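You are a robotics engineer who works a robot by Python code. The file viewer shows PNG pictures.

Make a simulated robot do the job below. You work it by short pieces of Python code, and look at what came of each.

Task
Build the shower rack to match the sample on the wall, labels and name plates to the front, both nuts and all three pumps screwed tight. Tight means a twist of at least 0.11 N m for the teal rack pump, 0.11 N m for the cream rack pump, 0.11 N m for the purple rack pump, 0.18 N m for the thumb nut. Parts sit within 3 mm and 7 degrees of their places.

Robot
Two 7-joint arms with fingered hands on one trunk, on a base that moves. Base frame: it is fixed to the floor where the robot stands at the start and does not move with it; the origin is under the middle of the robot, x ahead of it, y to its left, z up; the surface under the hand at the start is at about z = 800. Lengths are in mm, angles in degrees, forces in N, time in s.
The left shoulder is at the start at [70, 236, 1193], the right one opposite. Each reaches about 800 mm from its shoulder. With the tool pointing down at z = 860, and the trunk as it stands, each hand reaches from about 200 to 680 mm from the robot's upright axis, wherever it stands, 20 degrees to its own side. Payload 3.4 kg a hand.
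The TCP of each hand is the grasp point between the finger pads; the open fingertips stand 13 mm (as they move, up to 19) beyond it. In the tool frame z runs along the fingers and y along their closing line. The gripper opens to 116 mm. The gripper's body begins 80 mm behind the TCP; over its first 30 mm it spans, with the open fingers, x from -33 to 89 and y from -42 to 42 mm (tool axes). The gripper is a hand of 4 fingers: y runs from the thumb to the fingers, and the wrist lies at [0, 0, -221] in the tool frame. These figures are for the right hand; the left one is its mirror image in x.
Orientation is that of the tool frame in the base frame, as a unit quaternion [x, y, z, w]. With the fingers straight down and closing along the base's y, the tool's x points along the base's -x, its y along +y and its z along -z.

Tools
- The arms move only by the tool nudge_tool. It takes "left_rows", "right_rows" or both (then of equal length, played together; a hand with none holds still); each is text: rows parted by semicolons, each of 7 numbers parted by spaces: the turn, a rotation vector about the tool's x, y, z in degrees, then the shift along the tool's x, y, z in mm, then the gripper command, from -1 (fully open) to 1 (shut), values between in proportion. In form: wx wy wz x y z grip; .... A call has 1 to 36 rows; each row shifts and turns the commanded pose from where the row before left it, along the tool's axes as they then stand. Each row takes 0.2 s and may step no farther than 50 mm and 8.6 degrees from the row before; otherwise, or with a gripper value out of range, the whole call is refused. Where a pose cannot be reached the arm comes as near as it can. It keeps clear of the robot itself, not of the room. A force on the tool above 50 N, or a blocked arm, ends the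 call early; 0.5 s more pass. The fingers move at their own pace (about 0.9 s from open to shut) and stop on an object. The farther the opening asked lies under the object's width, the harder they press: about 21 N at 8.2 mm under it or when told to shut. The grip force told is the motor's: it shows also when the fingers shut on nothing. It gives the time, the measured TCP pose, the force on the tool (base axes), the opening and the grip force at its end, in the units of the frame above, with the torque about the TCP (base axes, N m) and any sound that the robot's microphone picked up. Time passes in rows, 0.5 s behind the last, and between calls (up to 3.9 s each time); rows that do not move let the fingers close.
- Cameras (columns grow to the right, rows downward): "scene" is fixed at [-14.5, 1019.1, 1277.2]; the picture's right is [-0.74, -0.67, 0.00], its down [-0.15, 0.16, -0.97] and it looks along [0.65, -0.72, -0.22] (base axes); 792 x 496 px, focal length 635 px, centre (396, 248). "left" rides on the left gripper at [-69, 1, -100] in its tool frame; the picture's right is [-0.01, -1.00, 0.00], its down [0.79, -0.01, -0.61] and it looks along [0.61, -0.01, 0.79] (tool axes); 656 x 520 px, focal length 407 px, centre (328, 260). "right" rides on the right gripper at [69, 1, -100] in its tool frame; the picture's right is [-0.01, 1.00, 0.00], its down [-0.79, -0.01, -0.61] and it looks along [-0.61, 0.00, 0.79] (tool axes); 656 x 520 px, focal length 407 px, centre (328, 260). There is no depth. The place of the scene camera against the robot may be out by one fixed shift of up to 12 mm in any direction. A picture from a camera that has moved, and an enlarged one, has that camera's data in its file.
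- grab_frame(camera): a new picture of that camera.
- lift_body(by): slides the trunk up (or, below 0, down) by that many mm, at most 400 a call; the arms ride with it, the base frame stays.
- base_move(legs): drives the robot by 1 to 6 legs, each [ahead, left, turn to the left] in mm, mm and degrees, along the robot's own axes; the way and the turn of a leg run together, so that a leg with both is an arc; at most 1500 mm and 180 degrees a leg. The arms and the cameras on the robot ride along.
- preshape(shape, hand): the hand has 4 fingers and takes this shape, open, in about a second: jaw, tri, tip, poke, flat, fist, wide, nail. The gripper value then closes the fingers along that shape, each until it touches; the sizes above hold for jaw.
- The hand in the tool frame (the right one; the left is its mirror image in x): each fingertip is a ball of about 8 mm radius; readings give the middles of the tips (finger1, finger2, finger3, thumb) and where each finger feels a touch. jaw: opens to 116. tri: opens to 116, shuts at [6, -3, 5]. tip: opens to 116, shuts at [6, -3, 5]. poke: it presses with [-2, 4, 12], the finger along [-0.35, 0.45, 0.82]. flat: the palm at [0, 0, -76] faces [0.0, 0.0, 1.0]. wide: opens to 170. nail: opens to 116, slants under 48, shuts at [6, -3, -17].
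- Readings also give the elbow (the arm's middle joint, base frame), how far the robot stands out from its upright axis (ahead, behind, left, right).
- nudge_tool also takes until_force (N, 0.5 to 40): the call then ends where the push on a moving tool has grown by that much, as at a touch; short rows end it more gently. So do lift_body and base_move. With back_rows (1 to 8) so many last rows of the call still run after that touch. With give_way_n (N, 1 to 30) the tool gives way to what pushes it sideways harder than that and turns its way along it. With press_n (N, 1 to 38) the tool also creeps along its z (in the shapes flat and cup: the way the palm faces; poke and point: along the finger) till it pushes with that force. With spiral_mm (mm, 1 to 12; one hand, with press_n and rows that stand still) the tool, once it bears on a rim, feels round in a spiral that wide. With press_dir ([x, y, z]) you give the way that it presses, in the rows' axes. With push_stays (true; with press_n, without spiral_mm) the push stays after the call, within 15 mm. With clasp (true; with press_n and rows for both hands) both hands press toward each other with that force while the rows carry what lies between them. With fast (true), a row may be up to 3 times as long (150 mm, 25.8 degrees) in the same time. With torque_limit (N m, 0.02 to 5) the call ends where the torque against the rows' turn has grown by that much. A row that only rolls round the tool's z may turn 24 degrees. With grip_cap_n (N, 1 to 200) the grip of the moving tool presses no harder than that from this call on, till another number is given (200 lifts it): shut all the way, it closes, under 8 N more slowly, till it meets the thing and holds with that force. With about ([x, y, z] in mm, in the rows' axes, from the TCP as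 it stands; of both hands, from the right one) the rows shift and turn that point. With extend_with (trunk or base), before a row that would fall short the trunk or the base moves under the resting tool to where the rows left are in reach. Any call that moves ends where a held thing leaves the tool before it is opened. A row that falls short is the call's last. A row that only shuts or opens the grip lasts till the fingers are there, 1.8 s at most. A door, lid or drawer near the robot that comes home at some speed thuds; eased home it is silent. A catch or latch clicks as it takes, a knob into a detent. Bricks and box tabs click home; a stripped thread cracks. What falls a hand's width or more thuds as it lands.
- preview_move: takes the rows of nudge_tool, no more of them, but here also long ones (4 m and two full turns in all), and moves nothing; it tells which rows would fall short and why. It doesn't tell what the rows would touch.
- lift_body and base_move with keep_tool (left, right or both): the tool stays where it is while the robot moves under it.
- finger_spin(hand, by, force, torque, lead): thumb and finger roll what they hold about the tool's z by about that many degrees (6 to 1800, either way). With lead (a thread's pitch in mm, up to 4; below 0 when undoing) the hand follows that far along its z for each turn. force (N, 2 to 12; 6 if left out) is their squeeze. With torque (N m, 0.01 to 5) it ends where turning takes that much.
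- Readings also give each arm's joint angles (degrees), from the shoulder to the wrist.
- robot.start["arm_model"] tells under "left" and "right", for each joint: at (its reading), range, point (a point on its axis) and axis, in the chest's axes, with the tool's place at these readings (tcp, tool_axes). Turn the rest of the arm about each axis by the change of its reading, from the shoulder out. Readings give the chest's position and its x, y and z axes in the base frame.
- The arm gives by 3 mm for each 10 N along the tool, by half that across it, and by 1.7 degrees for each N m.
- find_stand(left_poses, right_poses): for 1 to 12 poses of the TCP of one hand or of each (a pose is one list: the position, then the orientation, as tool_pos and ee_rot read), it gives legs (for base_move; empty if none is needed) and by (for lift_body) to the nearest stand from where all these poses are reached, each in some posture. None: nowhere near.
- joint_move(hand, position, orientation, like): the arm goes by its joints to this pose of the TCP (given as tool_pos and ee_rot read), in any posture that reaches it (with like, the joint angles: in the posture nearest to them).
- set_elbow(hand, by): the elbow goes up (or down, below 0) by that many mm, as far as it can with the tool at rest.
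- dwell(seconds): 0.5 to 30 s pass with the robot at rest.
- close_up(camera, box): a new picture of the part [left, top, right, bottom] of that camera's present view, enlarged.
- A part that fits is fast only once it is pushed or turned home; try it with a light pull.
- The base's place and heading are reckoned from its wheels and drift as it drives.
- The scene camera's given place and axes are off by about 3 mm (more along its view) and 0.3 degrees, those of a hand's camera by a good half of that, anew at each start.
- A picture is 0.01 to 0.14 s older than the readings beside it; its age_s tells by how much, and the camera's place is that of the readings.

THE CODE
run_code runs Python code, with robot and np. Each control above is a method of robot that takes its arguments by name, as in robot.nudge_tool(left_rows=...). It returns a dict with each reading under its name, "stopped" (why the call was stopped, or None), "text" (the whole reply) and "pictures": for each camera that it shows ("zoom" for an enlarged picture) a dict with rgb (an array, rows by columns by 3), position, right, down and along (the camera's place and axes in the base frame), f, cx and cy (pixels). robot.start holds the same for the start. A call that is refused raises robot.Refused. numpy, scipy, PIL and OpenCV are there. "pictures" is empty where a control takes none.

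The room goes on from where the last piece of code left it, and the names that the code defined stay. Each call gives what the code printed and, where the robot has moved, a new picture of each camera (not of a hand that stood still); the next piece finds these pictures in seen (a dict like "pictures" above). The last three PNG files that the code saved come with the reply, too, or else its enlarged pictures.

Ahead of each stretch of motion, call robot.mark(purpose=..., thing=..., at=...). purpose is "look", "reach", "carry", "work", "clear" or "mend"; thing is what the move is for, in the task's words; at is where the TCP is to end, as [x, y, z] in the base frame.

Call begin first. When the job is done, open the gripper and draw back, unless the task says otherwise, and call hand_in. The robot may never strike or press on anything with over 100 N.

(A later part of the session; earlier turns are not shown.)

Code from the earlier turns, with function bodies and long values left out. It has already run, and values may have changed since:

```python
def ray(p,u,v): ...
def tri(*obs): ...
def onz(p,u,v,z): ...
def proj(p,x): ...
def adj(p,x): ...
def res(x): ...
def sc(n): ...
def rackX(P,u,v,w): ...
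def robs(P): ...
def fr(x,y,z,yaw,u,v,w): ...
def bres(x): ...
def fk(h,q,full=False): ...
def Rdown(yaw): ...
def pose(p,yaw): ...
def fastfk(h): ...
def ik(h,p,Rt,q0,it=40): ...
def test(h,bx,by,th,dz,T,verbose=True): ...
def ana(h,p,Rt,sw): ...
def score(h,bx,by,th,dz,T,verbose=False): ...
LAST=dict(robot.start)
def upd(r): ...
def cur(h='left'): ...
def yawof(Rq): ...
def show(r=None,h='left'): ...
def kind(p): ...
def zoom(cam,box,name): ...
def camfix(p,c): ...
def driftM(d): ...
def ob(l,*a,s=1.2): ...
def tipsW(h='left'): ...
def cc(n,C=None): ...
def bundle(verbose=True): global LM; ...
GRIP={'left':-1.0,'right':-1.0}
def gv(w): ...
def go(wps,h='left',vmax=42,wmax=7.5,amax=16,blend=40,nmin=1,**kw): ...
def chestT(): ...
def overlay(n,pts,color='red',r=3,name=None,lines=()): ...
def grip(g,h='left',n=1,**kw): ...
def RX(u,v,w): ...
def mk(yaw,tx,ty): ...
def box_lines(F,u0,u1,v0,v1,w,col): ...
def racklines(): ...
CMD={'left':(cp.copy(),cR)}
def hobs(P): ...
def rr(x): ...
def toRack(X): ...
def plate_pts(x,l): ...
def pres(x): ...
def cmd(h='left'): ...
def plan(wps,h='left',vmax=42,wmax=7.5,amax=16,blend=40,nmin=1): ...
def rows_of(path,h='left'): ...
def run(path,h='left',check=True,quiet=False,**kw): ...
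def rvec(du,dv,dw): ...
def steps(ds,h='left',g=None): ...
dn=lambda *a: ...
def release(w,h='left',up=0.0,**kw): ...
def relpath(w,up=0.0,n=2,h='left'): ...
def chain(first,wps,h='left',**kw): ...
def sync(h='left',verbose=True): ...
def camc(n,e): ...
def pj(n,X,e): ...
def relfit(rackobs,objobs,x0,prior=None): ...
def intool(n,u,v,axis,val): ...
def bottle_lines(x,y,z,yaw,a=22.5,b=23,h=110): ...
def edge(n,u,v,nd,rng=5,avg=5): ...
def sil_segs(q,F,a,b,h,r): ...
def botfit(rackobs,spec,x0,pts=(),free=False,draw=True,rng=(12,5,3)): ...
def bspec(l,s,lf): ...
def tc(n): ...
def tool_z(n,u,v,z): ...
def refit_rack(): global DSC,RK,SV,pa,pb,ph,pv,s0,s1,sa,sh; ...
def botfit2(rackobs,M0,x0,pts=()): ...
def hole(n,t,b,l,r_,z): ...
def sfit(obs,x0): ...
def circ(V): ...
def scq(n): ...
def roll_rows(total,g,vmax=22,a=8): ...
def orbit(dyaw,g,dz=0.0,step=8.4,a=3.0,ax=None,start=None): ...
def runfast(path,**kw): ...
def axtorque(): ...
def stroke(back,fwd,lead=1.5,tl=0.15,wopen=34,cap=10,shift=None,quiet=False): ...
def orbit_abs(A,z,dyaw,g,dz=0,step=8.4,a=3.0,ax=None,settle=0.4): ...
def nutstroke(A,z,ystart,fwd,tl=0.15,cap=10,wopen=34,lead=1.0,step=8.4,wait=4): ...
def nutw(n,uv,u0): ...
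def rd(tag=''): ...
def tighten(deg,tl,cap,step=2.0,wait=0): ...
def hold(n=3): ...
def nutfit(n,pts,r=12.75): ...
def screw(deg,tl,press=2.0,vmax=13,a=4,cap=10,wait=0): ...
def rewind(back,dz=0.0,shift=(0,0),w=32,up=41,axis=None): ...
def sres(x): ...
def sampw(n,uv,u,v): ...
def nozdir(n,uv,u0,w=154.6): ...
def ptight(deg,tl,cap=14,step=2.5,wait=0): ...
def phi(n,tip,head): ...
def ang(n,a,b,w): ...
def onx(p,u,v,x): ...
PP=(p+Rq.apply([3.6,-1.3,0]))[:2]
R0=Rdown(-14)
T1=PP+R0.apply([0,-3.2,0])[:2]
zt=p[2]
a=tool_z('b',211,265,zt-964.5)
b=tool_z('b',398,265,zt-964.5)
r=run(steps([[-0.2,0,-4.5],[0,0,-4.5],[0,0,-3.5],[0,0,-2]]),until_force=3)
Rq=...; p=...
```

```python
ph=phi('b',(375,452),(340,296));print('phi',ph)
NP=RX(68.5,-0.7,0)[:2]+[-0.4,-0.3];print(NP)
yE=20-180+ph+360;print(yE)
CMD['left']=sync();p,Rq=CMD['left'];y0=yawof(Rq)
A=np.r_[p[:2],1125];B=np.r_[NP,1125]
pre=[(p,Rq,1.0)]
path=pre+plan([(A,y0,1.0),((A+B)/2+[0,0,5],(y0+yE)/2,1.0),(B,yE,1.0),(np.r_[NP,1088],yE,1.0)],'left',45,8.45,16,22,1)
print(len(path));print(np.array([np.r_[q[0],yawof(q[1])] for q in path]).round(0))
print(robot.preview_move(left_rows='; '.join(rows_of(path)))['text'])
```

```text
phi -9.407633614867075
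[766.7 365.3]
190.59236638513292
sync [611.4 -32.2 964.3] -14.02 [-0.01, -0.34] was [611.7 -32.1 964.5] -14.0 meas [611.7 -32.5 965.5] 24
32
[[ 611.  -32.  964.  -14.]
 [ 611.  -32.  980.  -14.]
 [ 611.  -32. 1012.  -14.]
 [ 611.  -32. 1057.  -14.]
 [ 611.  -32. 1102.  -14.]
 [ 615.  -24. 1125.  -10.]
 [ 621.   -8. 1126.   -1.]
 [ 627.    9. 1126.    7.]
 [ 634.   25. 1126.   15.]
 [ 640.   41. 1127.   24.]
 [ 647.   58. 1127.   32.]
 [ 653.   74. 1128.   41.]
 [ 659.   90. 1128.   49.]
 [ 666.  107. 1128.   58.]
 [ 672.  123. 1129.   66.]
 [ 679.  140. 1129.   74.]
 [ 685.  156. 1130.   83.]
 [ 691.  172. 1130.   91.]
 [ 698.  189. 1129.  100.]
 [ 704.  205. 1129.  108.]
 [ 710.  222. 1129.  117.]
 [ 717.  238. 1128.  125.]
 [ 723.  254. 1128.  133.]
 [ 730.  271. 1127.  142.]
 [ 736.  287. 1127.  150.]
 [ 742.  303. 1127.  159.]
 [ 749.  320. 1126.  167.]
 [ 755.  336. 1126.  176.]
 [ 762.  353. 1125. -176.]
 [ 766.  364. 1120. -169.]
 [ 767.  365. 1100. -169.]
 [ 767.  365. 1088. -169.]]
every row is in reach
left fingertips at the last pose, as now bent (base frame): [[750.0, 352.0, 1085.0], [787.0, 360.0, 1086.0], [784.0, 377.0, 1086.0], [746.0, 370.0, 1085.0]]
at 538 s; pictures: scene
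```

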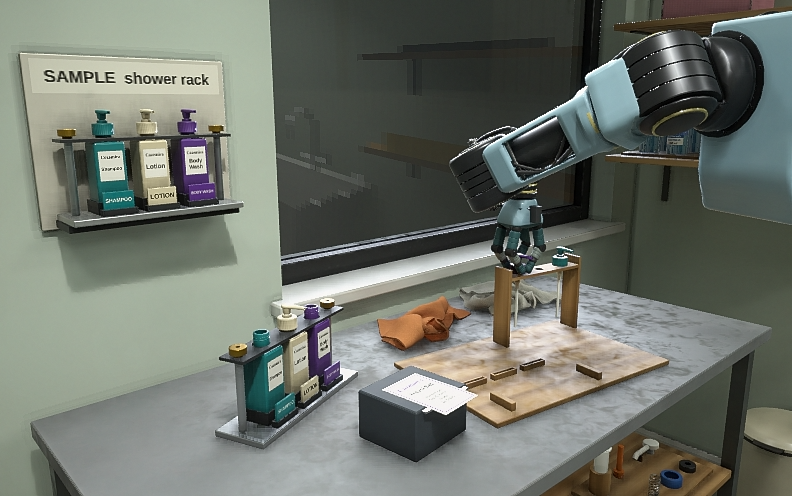

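```python
path=[path[0],(p+[0,0,5],Rq,1.0)]+path[1:]
robot.mark(purpose='carry',thing='purple rack pump',at=np.r_[NP,952].round(1).tolist())
run(path,check=False)
zoom('left',[200,60,440,390],'b');zoom('scene',[270,215,370,330],'a')
```

```text
t=546.2 stop=None pos=[ 766.9  364.8 1088.6] yaw=-169.79 tilt=(-0.02,0.23) F=[-0.6, -0.3, -0.1] M=[0.0, 0.01, 0.01] w=6.5 gf=6.9
  q [73.4, 69.7, -62.4, 60.6, -101.2, 97.6, 117.8] tips [[-19.1, 9.0, 2.6], [18.6, 7.6, 2.2], [18.5, -9.0, 3.1], [-19.4, -9.3, 4.2]] chest [74.8, 91.7, 1297.7]
  >> left_touch: [[-13.9, 7.9, 2.5], [14.4, 4.4, 3.5], [14.1, -6.1, 3.6], [-14.0, -5.4, 4.1]] | left joints allow a turn about the tool's z of: [290.0, -50.0] | stops so far: 1
  cmd [ 766.7  365.3 1088. ] -169.41
at 546 s; pictures: scene, left, b.png, a.png
```

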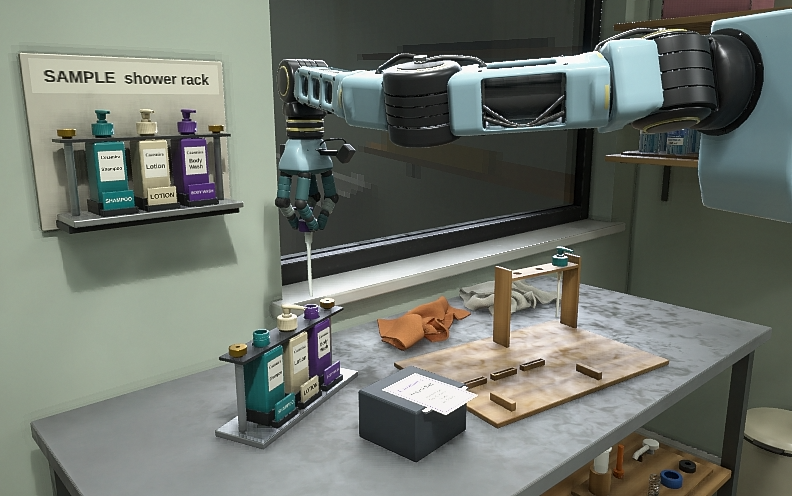

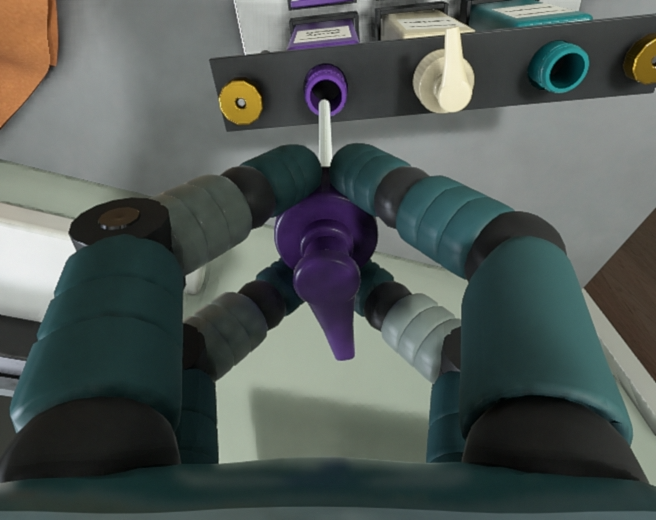

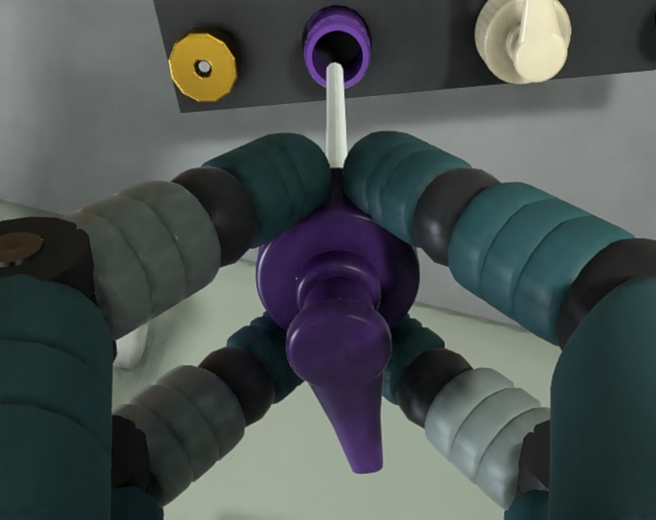

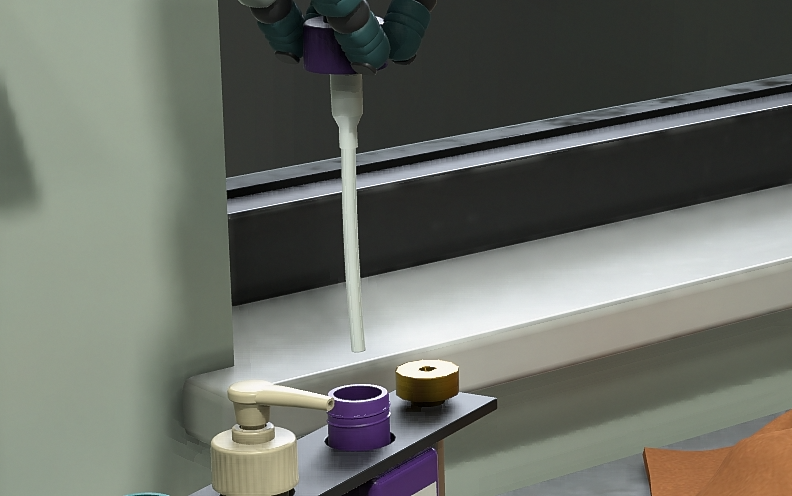

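```python
def tri2(pa,ua,pb,ub):
    o1,d1=ray(pa,*ua);o2,d2=ray(pb,*ub);t=np.linalg.lstsq(np.c_[d1,-d2],o2-o1,rcond=None)[0];a=o1+d1*t[0];b=o2+d2*t[1];return (a+b)/2,np.linalg.norm(a-b)
E,e=tri2(cc('b'),(335,68),scq('a'),(358,350));N,e2=tri2(cc('b'),(337,53),scq('a'),(358,393))
print('tube end',E,toRack(E),e,'neck',N,toRack(N),e2,'TCP',cur()[0],toRack(cur()[0]))
print('phi',phi('b',(367,467),(338,340)))
print('head top w',nutw('a',(250,384),0))
```

```text
tube end [766.4 364.3 962.3] [ 69.6  -1.7 152.3] 1.8610353848453323 neck [766.1 365.  945.1] [ 68.8  -1.7 135.1] 2.2184460798551773 TCP [ 766.9  364.8 1088.6] [ 69.2  -1.1 278.6]
phi -9.665513909829679
head top w [ -0.2   0.3 158.8]
at 546 s; pictures: none, as the robot has not moved
```

```python
go([(np.r_[NP,972],yE,1.0)],vmax=26,amax=9)
F=np.array(LAST['left_force'])
if np.linalg.norm(F)<2.5:
    r=run(steps(dn(5,5,4,3,2,1.2,1.2,1,1,1,1)),until_force=2.5)
zoom('left',[200,130,440,390],'b');zoom('scene',[280,270,360,335],'a')
```

```text
t=548.3 stop=None pos=[765.4 366.7 972.3] yaw=-169.79 tilt=(-0.02,0.23) F=[0.0, -0.2, 0.3] M=[-0.04, 0.01, 0.01] w=5.9 gf=6.7
  q [64.7, 67.4, -71.4, 56.0, -95.4, 80.7, 116.5] tips [[-19.1, 9.0, 2.6], [18.6, 7.6, 2.2], [18.7, -7.3, 2.7], [-19.4, -9.3, 4.2]] chest [75.2, 91.6, 1294.4]
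  >> left_touch: [[-14.4, 5.3, 3.0], [13.4, 5.0, 3.2], [14.9, -5.4, 2.4], [-15.0, -6.5, 4.2]] | left joints allow a turn about the tool's z of: [280.0, -50.0] | stops so far: 1
  cmd [766.7 365.3 972. ] -169.41
t=551.2 stop=stopped in row 11 (left hand): the force on the tool changed by as much as was asked; the commanded pose now lies on the row's line, as far along as the tool got pos=[766.3 365.  949.3] yaw=-169.79 tilt=(-0.02,0.23) F=[-0.8, -0.2, -0.1] M=[0.0, -0.01, 0.02] w=6.3 gf=8.5
  q [62.5, 65.6, -71.7, 53.7, -95.0, 77.9, 115.8] tips [[-19.1, 9.0, 2.6], [18.6, 7.6, 2.2], [18.7, -7.3, 2.7], [-18.9, -8.3, 4.6]] chest [75.2, 91.7, 1294.3]
  >> left_touch: [[-13.7, 5.8, 3.3], [14.5, 4.5, 2.8], [13.8, -5.6, 2.8], [-14.4, -4.8, 3.1]] | left joints allow a turn about the tool's z of: [280.0, -50.0] | stops so far: 1 | stopped in row 11 (left hand): the force on the tool changed by as much as was asked; the commanded pose now lies on the row's line, as far along as the tool got
  cmd [766.3 365.  949.3] -169.79
at 551 s; pictures: scene, left, b.png, a.png
```

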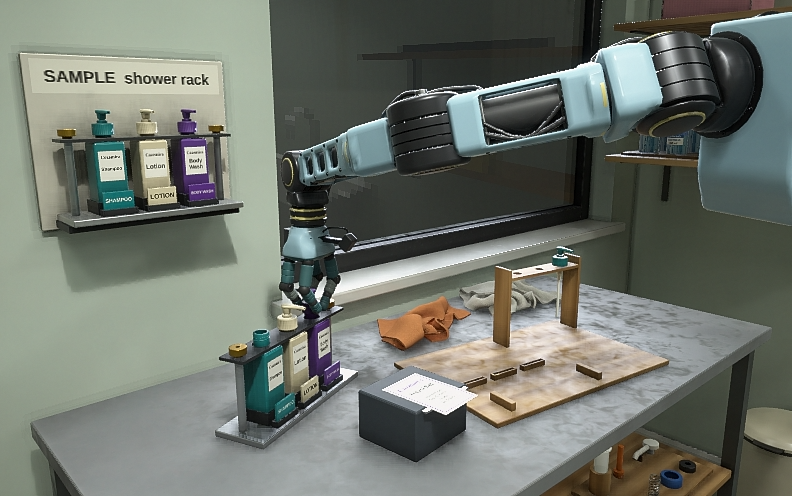

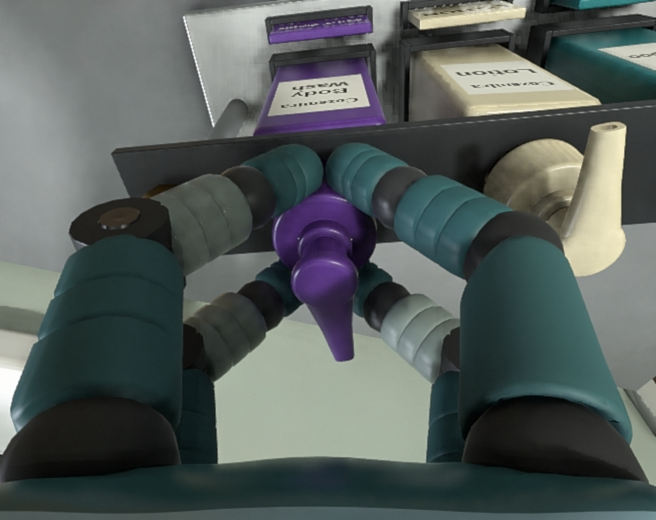

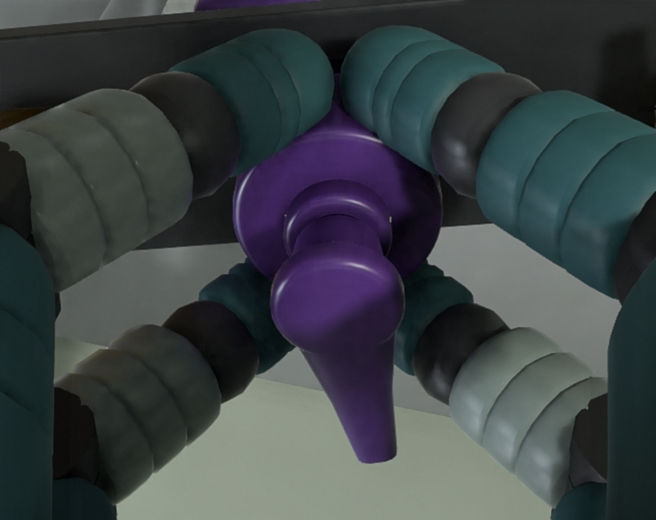

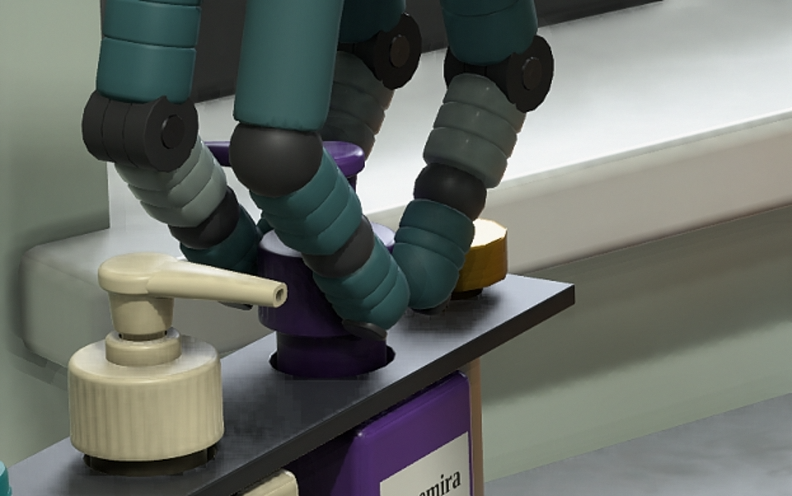

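```python
hw=nutw('a',(330,149),68.5);print('head top',hw,'phi',phi('b',(378,456),(337,302)))
if 161<hw[2]<165.5:
    robot.mark(purpose='work',thing='purple rack pump',at=np.r_[NP,946].round(1).tolist())
    r=screw(283,0.11)
    zoom('left',[200,130,440,390],'b');zoom('scene',[280,270,360,335],'a')
```

```text
head top [ 69.5  -1.5 164. ] phi -10.850297790382928
t=557.0 stop=None pos=[766.5 363.9 947.4] yaw=-92.43 tilt=(0.17,0.16) F=[-0.1, 1.2, 2.9] M=[0.02, 0.03, 0.02] w=6.3 gf=10.3
  q [61.8, 65.4, -71.3, 53.2, -95.1, 77.2, -167.3] tips [[-19.1, 8.6, 3.2], [18.6, 7.6, 2.2], [18.7, -7.3, 2.7], [-19.0, -8.5, 3.3]] chest [74.7, 91.5, 1294.4]
  >> left_touch: [[-14.9, 6.2, 3.5], [14.6, 4.7, 3.1], [13.5, -5.1, 3.3], [-15.3, -4.8, 3.0]] | left joints allow a turn about the tool's z of: [0.0, -340.0] | stops so far: 1
at 557 s; pictures: scene, left, b.png, a.png
```

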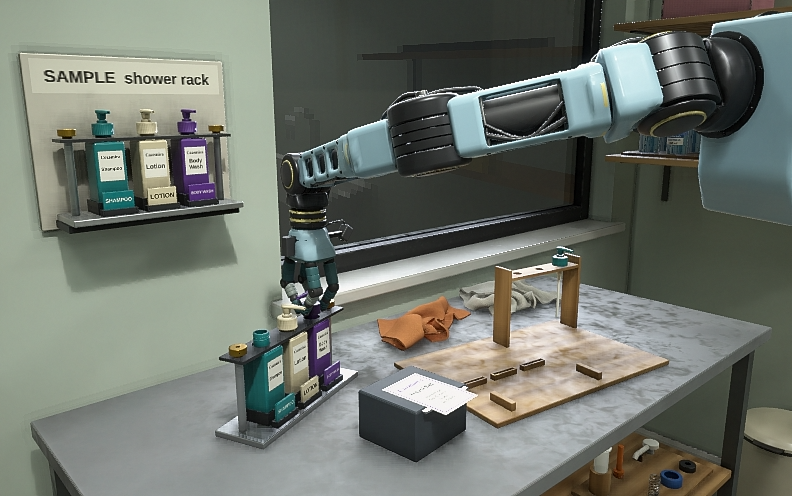

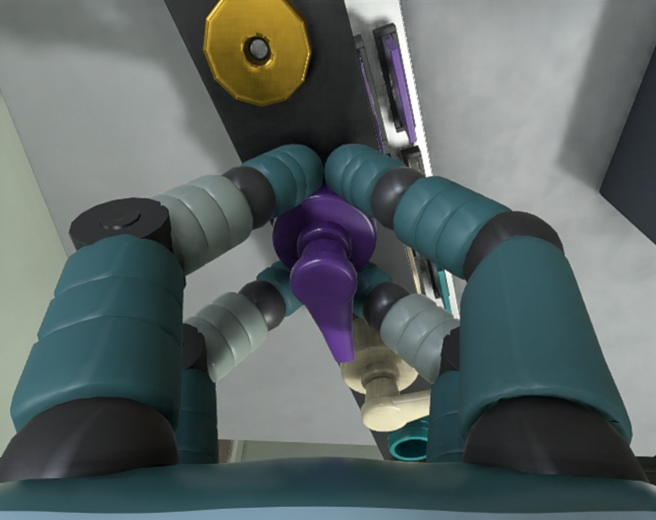

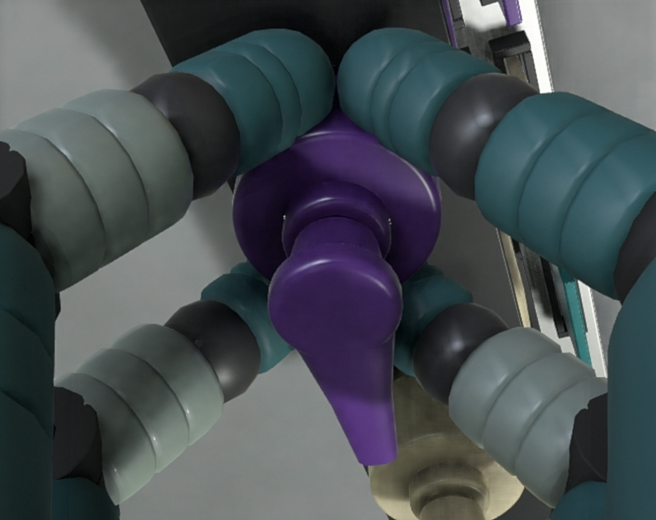

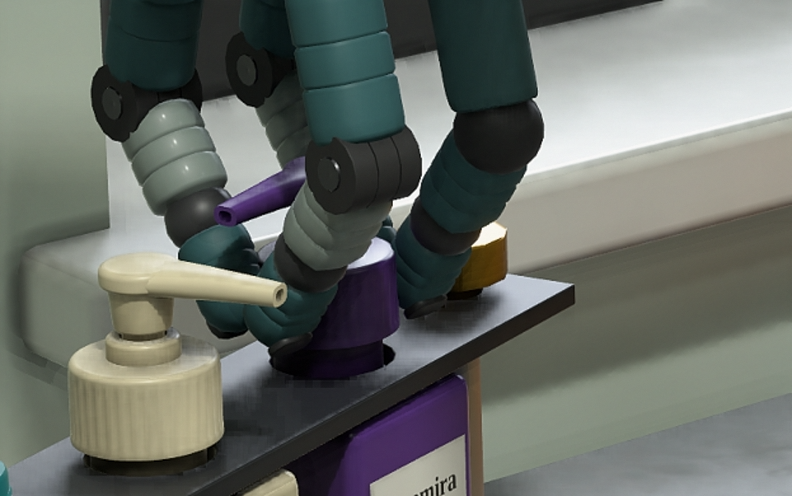

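```python
ph=phi('b',(379,458),(335,302));print('phi',ph,'world',yawof(cur()[1])+180-ph)
CMD['left']=sync();z0=CMD['left'][0][2]
back=272-ph
robot.mark(purpose='work',thing='purple rack pump',at=np.r_[NP,944].round(1).tolist())
rewind(back,dz=944.3-z0,axis=NP,up=40)
zoom('left',[200,130,480,390],'b');zoom('scene',[280,270,360,335],'a')
```

```text
phi -11.38869595758066 world 98.95761051372789
sync [766.8 365.2 945.6] -92.3 [-0.11, 0.11] was [766.8 365.2 945.6] -92.3 meas [766.5 363.9 947.4] 16
t=563.3 stop=None pos=[768.7 364.1 945.1] yaw=-169.22 tilt=(0.00,0.00) F=[0.7, -0.1, 0.0] M=[-0.01, 0.0, -0.03] w=32.5 gf=0.1
  q [58.6, 64.3, -65.4, 52.4, -97.9, 78.5, 115.4] tips [[-18.7, 24.3, 4.7], [19.0, 24.0, 4.0], [18.7, -24.6, 4.4], [-18.9, -24.5, 3.9]] chest [75.2, 91.6, 1294.2]
  >> left joints allow a turn about the tool's z of: [280.0, -50.0] | stops so far: 1
at 563 s; pictures: scene, left, b.png, a.png
```

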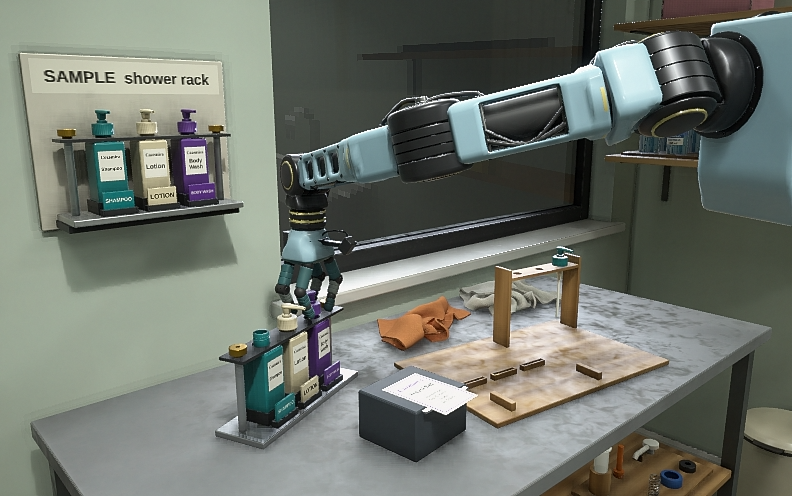

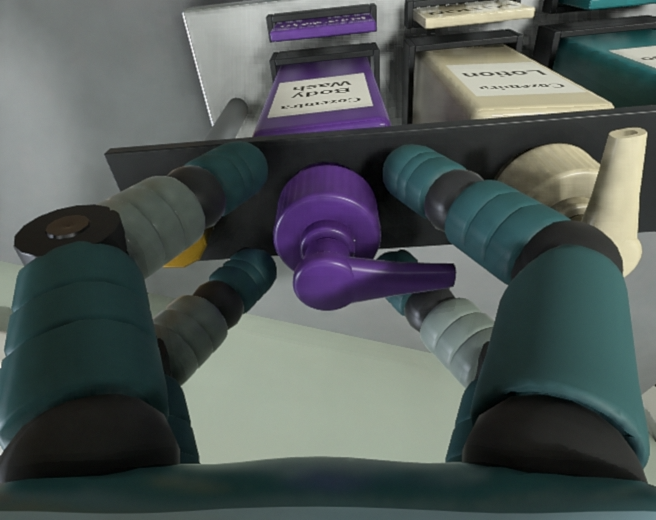

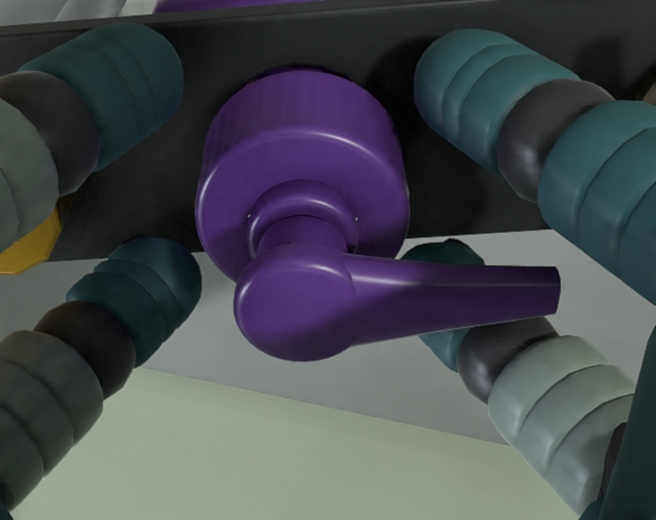

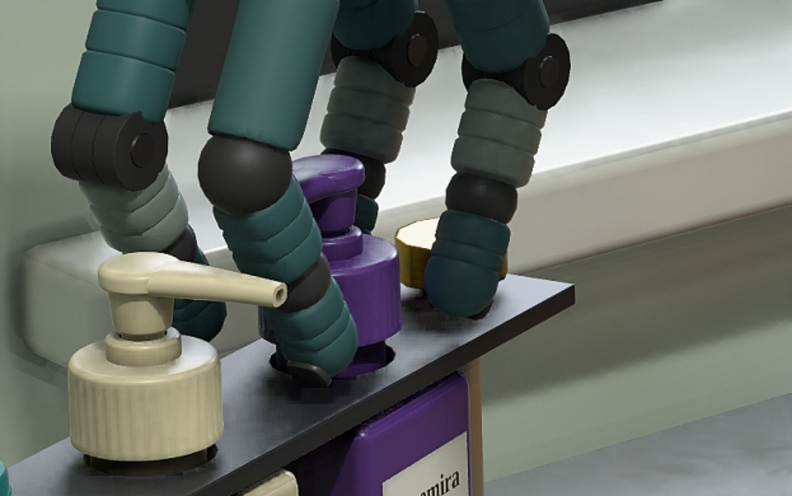

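```python
print('phi',phi('b',(555,290),(297,302)),'head',nutw('a',(331,162),68.5))
grip(1.0,n=4,grip_cap_n=10)
r=screw(250,0.12)
zoom('left',[200,130,480,390],'b');zoom('scene',[280,270,360,335],'a')
```

```text
phi -89.64747686286937 head [ 69.6  -1.6 161.1]
t=565.1 stop=None pos=[768.8 364.3 944.8] yaw=-169.22 tilt=(0.00,0.00) F=[-0.6, -0.7, -0.2] M=[0.0, 0.0, 0.0] w=8.0 gf=7.0
  q [58.5, 64.3, -65.4, 52.4, -97.9, 78.5, 115.4] tips [[-18.9, 8.0, 4.5], [19.2, 7.6, 4.5], [18.7, -10.5, 4.1], [-19.0, -10.3, 3.8]] chest [75.4, 91.7, 1294.2]
  >> left_mean force: [-0.08, -0.14, 0.24] | left_touch: [[-12.6, 5.5, 3.7], [14.4, 5.4, 4.2], [13.2, -7.8, 4.6], [-15.0, -7.1, 3.8]] | right_mean force: [0.06, -0.1, -0.01] | left joints allow a turn about the tool's z of: [280.0, -50.0] | stops so far: 1
t=570.2 stop=None pos=[766.7 365.3 941.4] yaw=-58.92 tilt=(0.01,0.26) F=[-0.1, 1.3, 0.1] M=[0.05, -0.01, 0.04] w=8.5 gf=10.1
  q [59.6, 64.2, -67.9, 51.9, -96.9, 77.7, -134.3] tips [[-18.9, 8.0, 4.5], [19.2, 6.5, 3.8], [19.9, -9.8, 3.0], [-19.4, -9.8, 3.2]] chest [75.1, 91.7, 1294.2]
  >> left_touch: [[-13.0, 6.0, 3.6], [14.2, 3.5, 3.9], [13.2, -6.1, 2.4], [-13.6, -7.3, 2.3]] | left joints allow a turn about the tool's z of: [30.0, -300.0] | stops so far: 1
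at 570 s; pictures: scene, left, b.png, a.png
```

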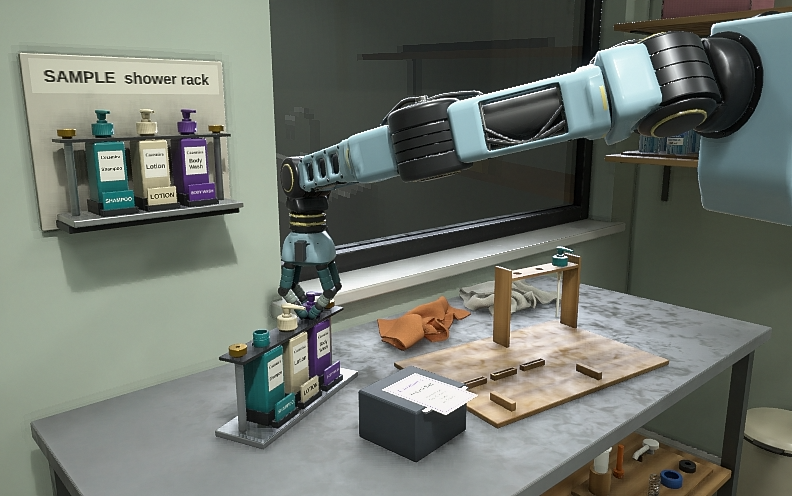

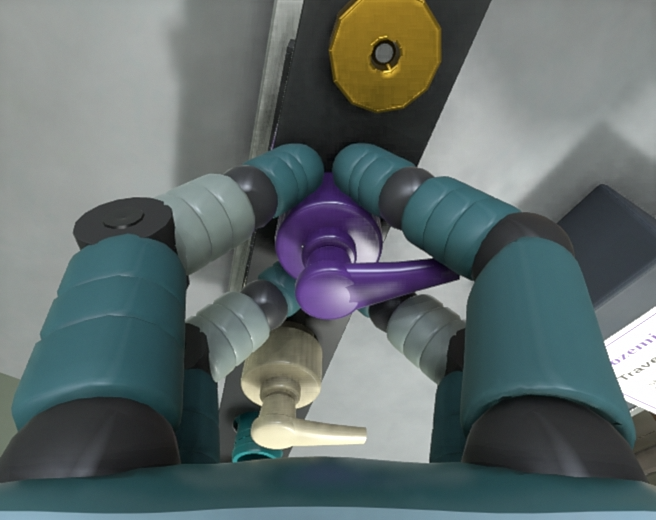

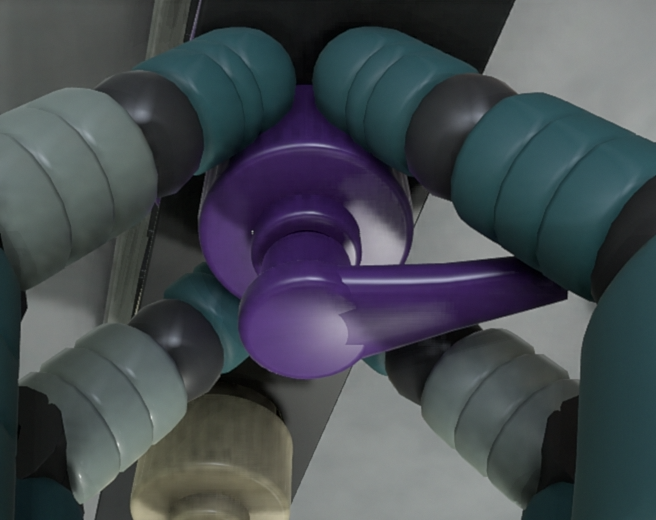

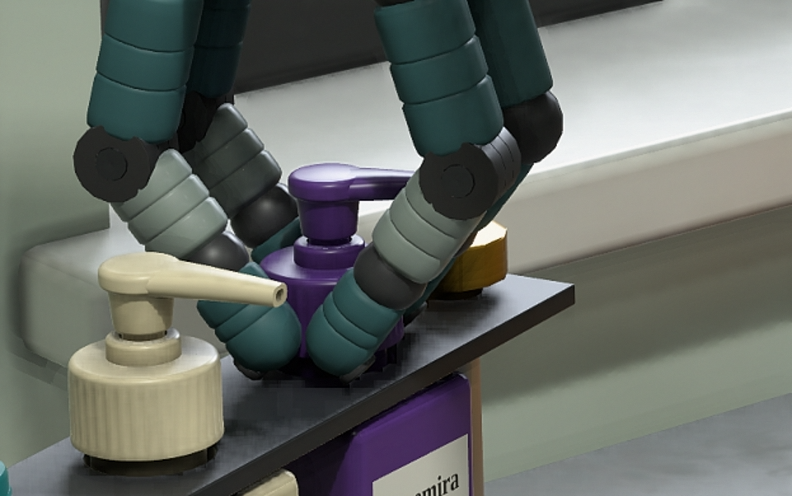

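```python
ph=phi('b',(562,276),(302,318));print('phi',ph,'world',yawof(cur()[1])+180-ph)
zoom('scene',[300,285,345,320],'c')
print('purple head',nutw('a',(325,171),68.5),'cream head',nutw('a',(138,261),0))
```

```text
phi -98.23100807223456 world 219.30931551622893
purple head [ 68.8  -0.4 159.1] cream head [ -0.2   0.2 158.5]
at 570 s; pictures: c.png
```

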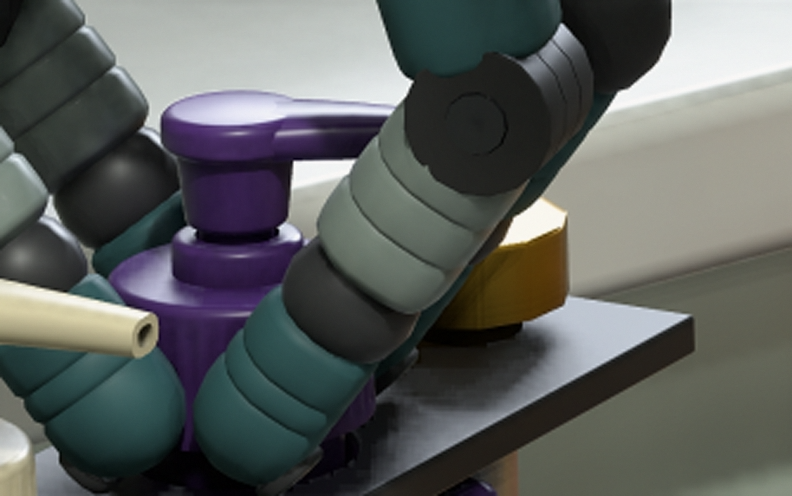

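```python
def to_pinch(N,y1,z1=942.6,w=38):
    CMD['left']=sync();p,Rq=CMD['left'];y0=yawof(Rq);g=gv(32)
    R1=Rdown(y1);t1=np.r_[N,z1]-R1.apply([-19.0,0,0])
    Ra=Rdown(y0+2);Rb=Rdown(y0+5)
    pre=[(p+[0,0,0.7],Ra,g),(p+[0,0,3],Rb,g),(p+[0,0,12],Rb,g),(p+[0,0,28],Rb,g),(p+[0,0,42],Rb,g)]
    C0=CMD['left'];G0=GRIP['left'];CMD['left']=pre[-1][:2];GRIP['left']=g
    mid=plan([(np.r_[t1[:2],p[2]+45],y1,gv(w))],'left',42,8.4,24,20,1)
    CMD['left']=C0;GRIP['left']=G0
    post=[(t1+[0,0,d],R1,gv(w)) for d in (40,28,14,4,0)]
    return pre+mid+post,t1
path,t1=to_pinch(NP+[0.2,0],36)
print(len(path));print(np.array([np.r_[q[0],yawof(q[1])] for q in path]).round(0))
robot.mark(purpose='work',thing='purple rack pump',at=t1.round(1).tolist())
run(path)
zoom('left',[200,100,440,360],'b');zoom('scene',[280,270,360,335],'a')
```

```text
sync [767.9 364.6 940.1] -59.09 [0.16, 0.12] was [767.9 364.6 940.1] -59.09 meas [766.7 365.3 941.4] 20
22
[[768. 365. 941. -57.]
 [768. 365. 943. -54.]
 [768. 365. 952. -54.]
 [768. 365. 968. -54.]
 [768. 365. 982. -54.]
 [767. 364. 982. -49.]
 [766. 363. 983. -41.]
 [764. 362. 983. -33.]
 [762. 361. 983. -24.]
 [761. 360. 983. -16.]
 [759. 359. 984.  -8.]
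 [758. 358. 984.   0.]
 [756. 357. 984.   9.]
 [755. 356. 984.  17.]
 [753. 355. 985.  25.]
 [752. 355. 985.  32.]
 [751. 354. 985.  36.]
 [751. 354. 983.  36.]
 [751. 354. 971.  36.]
 [751. 354. 957.  36.]
 [751. 354. 947.  36.]
 [751. 354. 943.  36.]]
t=575.0 stop=None pos=[752.1 354.5 942.1] yaw=35.75 tilt=(-0.14,0.07) F=[0.6, -0.3, -0.2] M=[0.0, 0.01, -0.02] w=37.4 gf=0.0
  q [55.9, 67.6, -64.8, 60.3, -97.4, 78.1, -35.0] tips [[-19.1, 27.1, 5.4], [19.3, 26.6, 4.9], [18.9, -26.9, 5.2], [-19.0, -26.8, 4.8]] chest [75.1, 91.6, 1294.2]
  >> left joints allow a turn about the tool's z of: [130.0, -200.0] | stops so far: 1
  cmd [751.5 354.2 942.6] 36.0
at 575 s; pictures: scene, left, b.png, a.png
```

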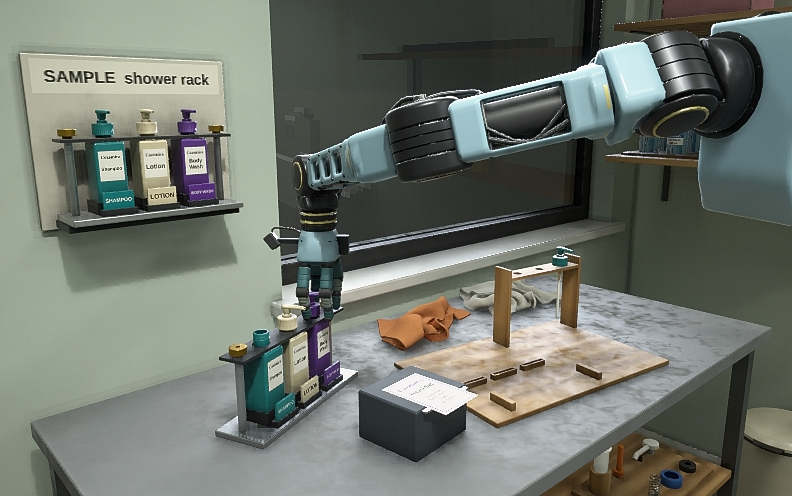

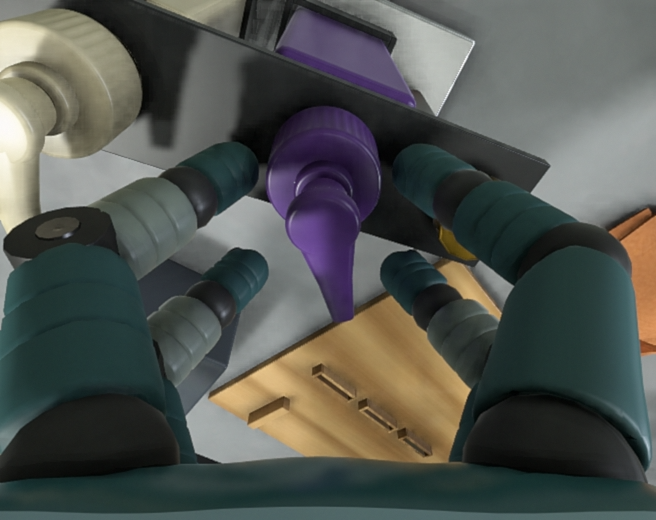

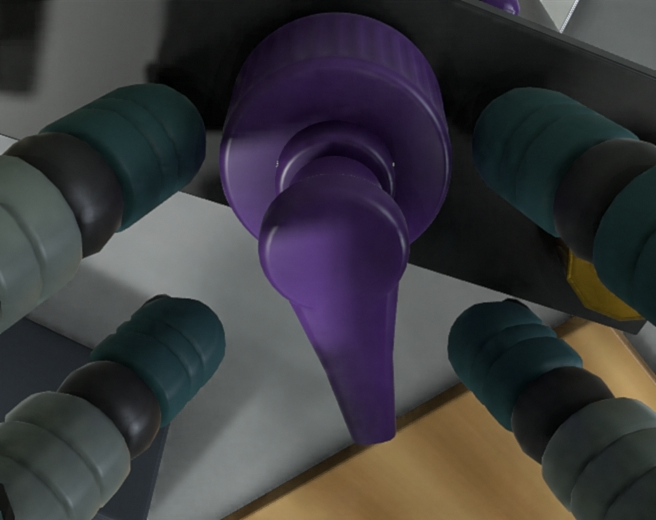

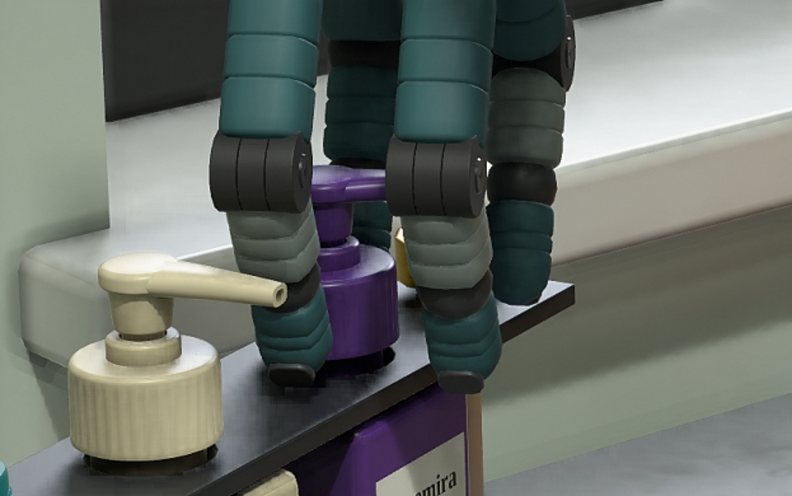

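```python
ph=phi('b',(374,435),(334,243));print('phi',ph,'world',yawof(cur()[1])+180-ph,'axis',tool_z('b',336,163,-6))
AX=np.array([-19.3,0,0])
robot.mark(purpose='work',thing='purple rack pump',at=[748.0,364.0,942.5])
grip(1.0,n=3,grip_cap_n=20);rd('gripped')
tighten(25,0.17,20,step=3.2);hold(1)
zoom('left',[200,100,440,360],'b');zoom('scene',[280,270,360,335],'a')
```

```text
phi -9.587463127720474 world 225.33421230627658 axis [-20.5   0.1  -6. ]
t=576.8 stop=None pos=[752.1 354.6 942.1] yaw=35.75 tilt=(-0.14,0.07) F=[0.7, -0.5, -0.4] M=[0.01, 0.06, 0.0] w=17.1 gf=18.2
  q [55.9, 67.7, -64.8, 60.4, -97.4, 78.1, -35.0] tips [[-18.7, 22.4, 4.8], [19.3, 5.0, 5.3], [19.0, -8.8, 4.4], [-19.2, -23.6, 4.6]] chest [75.1, 91.6, 1294.2]
  >> left_mean force: [0.09, -0.11, -0.06] | left_touch: [[-18.2, 15.0, 4.7], -, -, [-19.3, -14.8, 5.0]] | right_mean force: [0.0, 0.01, -0.05] | left joints allow a turn about the tool's z of: [130.0, -200.0] | stops so far: 1
gripped t=576.8 z=942.1 yaw=35.7 F=[ 0.1 -0.1 -0.1] Mz=0.0 axis torque=0.003 gf=18.2 tips=[[-18.7, 22.4, 4.8], [19.3, 5.0, 5.3], [19.0, -8.8, 4.4], [-19.2, -23.6, 4.6]] stop=None
 t=579.8 z=942.0 yaw=12.5 F=[0.6 0.7 0.2] Mz=0.14 axis torque=0.129 gf=20.4 tips=[[-18.8, 20.6, 3.9], [19.6, 2.9, 3.4], [19.5, -6.8, 3.7], [-19.2, -20.5, 3.7]] stop=stopped in row 9 (left hand): the torque grew by the amount asked; the commanded pose is now the measured one
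 t=580.3 z=942.0 yaw=12.5 F=[ 0.2 -0.2 -0. ] Mz=0.11 axis torque=0.115 gf=19.8 tips=[[-18.8, 20.6, 3.9], [19.6, 2.9, 3.4], [19.5, -6.8, 3.7], [-19.2, -20.5, 3.7]] stop=None
mean 0.11544207507415608
at 580 s; pictures: scene, left, b.png, a.png
```

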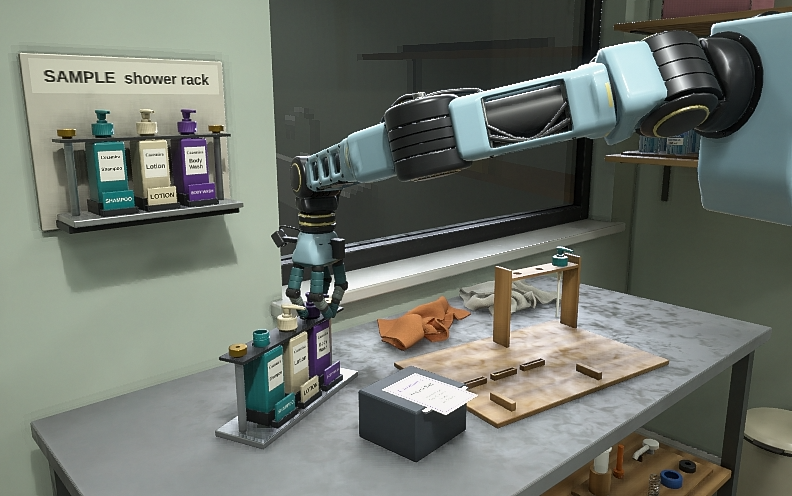

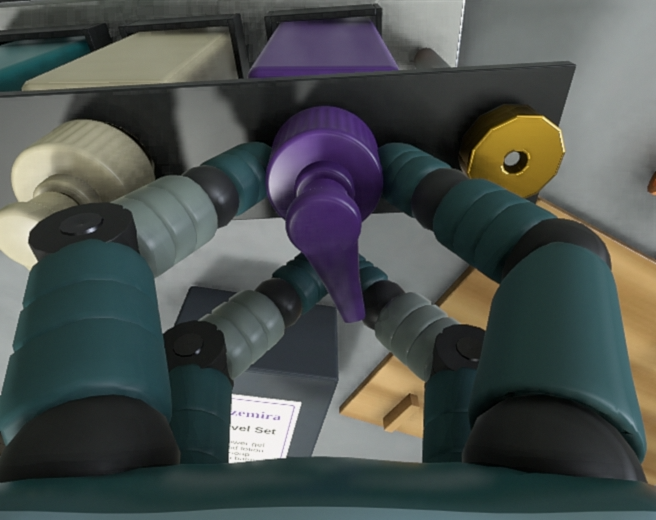

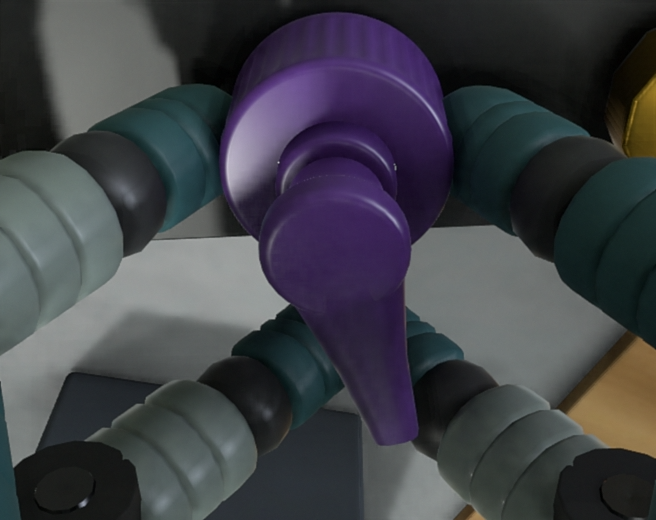

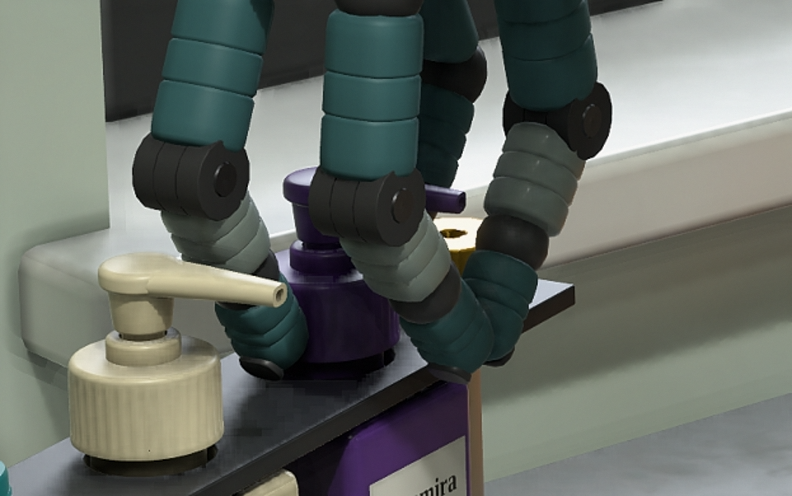

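```python
ph=phi('b',(397,436),(336,243));print('phi',ph,'world',yawof(cur()[1])+180-ph)
tighten(10.5,0.13,20,step=1.8);hold(2)
zoom('left',[200,100,440,360],'b');zoom('scene',[280,270,360,335],'a')
```

```text
phi -14.44988885793456 world 206.96576911370943
 t=583.4 z=942.1 yaw=2.3 F=[-0.2  0.2  0.1] Mz=0.15 axis torque=0.146 gf=20.1 tips=[[-18.8, 20.6, 3.9], [19.6, 2.9, 3.4], [19.5, -6.8, 3.7], [-19.2, -20.5, 3.7]] stop=None
 t=583.9 z=942.1 yaw=2.3 F=[-0.1  0.2  0. ] Mz=0.13 axis torque=0.127 gf=20.0 tips=[[-18.8, 20.6, 3.9], [19.6, 2.9, 3.4], [19.5, -6.8, 3.7], [-19.2, -20.5, 3.7]] stop=None
 t=584.4 z=942.1 yaw=2.3 F=[-0.1  0.5  0.3] Mz=0.16 axis torque=0.150 gf=20.1 tips=[[-18.8, 20.6, 3.9], [19.6, 2.9, 3.4], [19.5, -6.8, 3.7], [-19.2, -20.5, 3.7]] stop=None
mean 0.13826585880868247
at 584 s; pictures: scene, left, b.png, a.png
```

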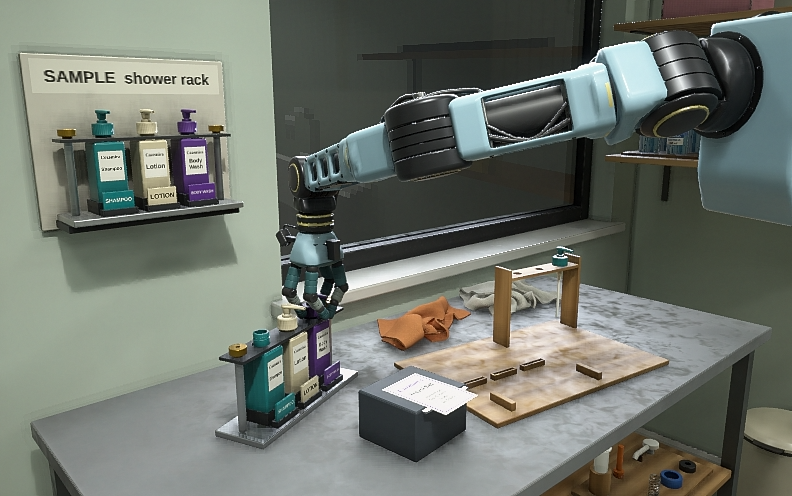

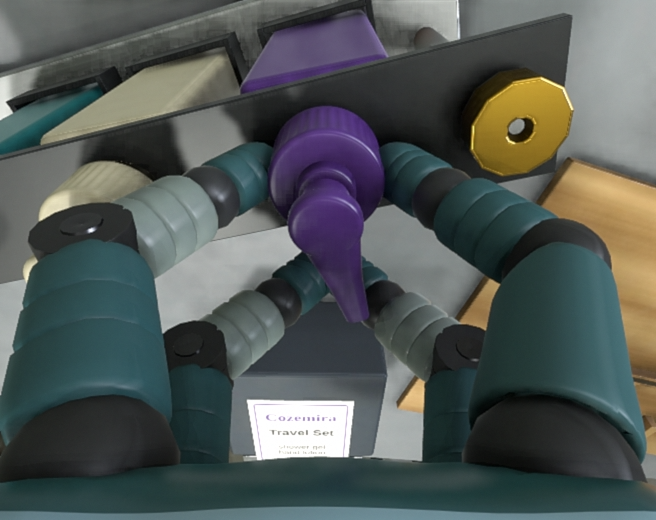

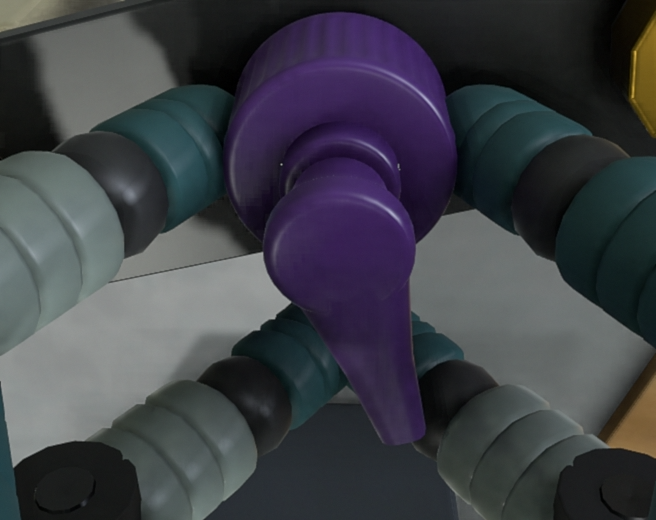

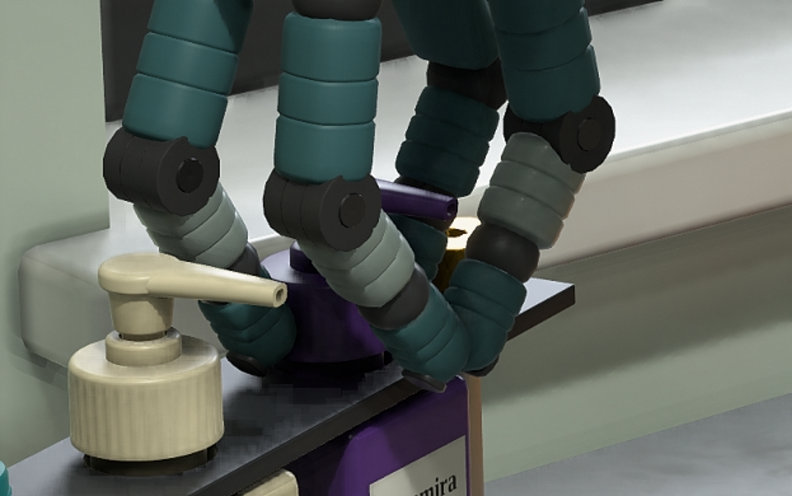

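```python
ph=phi('b',(403,435),(340,243));print('phi',ph,'world',yawof(cur()[1])+180-ph)
tighten(7,0.13,20,step=1.8);hold(3)
zoom('left',[200,100,440,360],'b');zoom('scene',[280,270,360,335],'a')
```

```text
phi -15.146671022206744 world 197.43841873614124
 t=585.8 z=942.6 yaw=-1.8 F=[-0.1  0.9  0.3] Mz=0.28 axis torque=0.263 gf=20.2 tips=[[-19.1, 19.3, 3.6], [19.6, 2.9, 3.4], [19.5, -6.8, 3.7], [-21.0, -20.1, 3.4]] stop=stopped in row 4 (left hand): the torque grew by the amount asked; the commanded pose is now the measured one
 t=586.3 z=942.6 yaw=-1.8 F=[ 0.2 -0.  -0. ] Mz=0.25 axis torque=0.250 gf=20.4 tips=[[-19.1, 19.3, 3.6], [19.6, 2.9, 3.4], [19.5, -6.8, 3.7], [-21.0, -20.1, 3.4]] stop=None
 t=586.8 z=942.6 yaw=-1.8 F=[ 0.3 -0.1  0.1] Mz=0.28 axis torque=0.283 gf=20.4 tips=[[-19.1, 19.3, 3.6], [19.6, 2.9, 3.4], [19.5, -6.8, 3.7], [-21.0, -20.1, 3.4]] stop=None
 t=587.3 z=942.5 yaw=-1.8 F=[ 0.1 -0.  -0.4] Mz=0.27 axis torque=0.271 gf=20.1 tips=[[-19.1, 19.3, 3.6], [19.6, 2.9, 3.4], [19.5, -6.8, 3.7], [-21.0, -20.1, 3.4]] stop=None
mean 0.2678914189163025
at 587 s; pictures: scene, left, b.png, a.png
```

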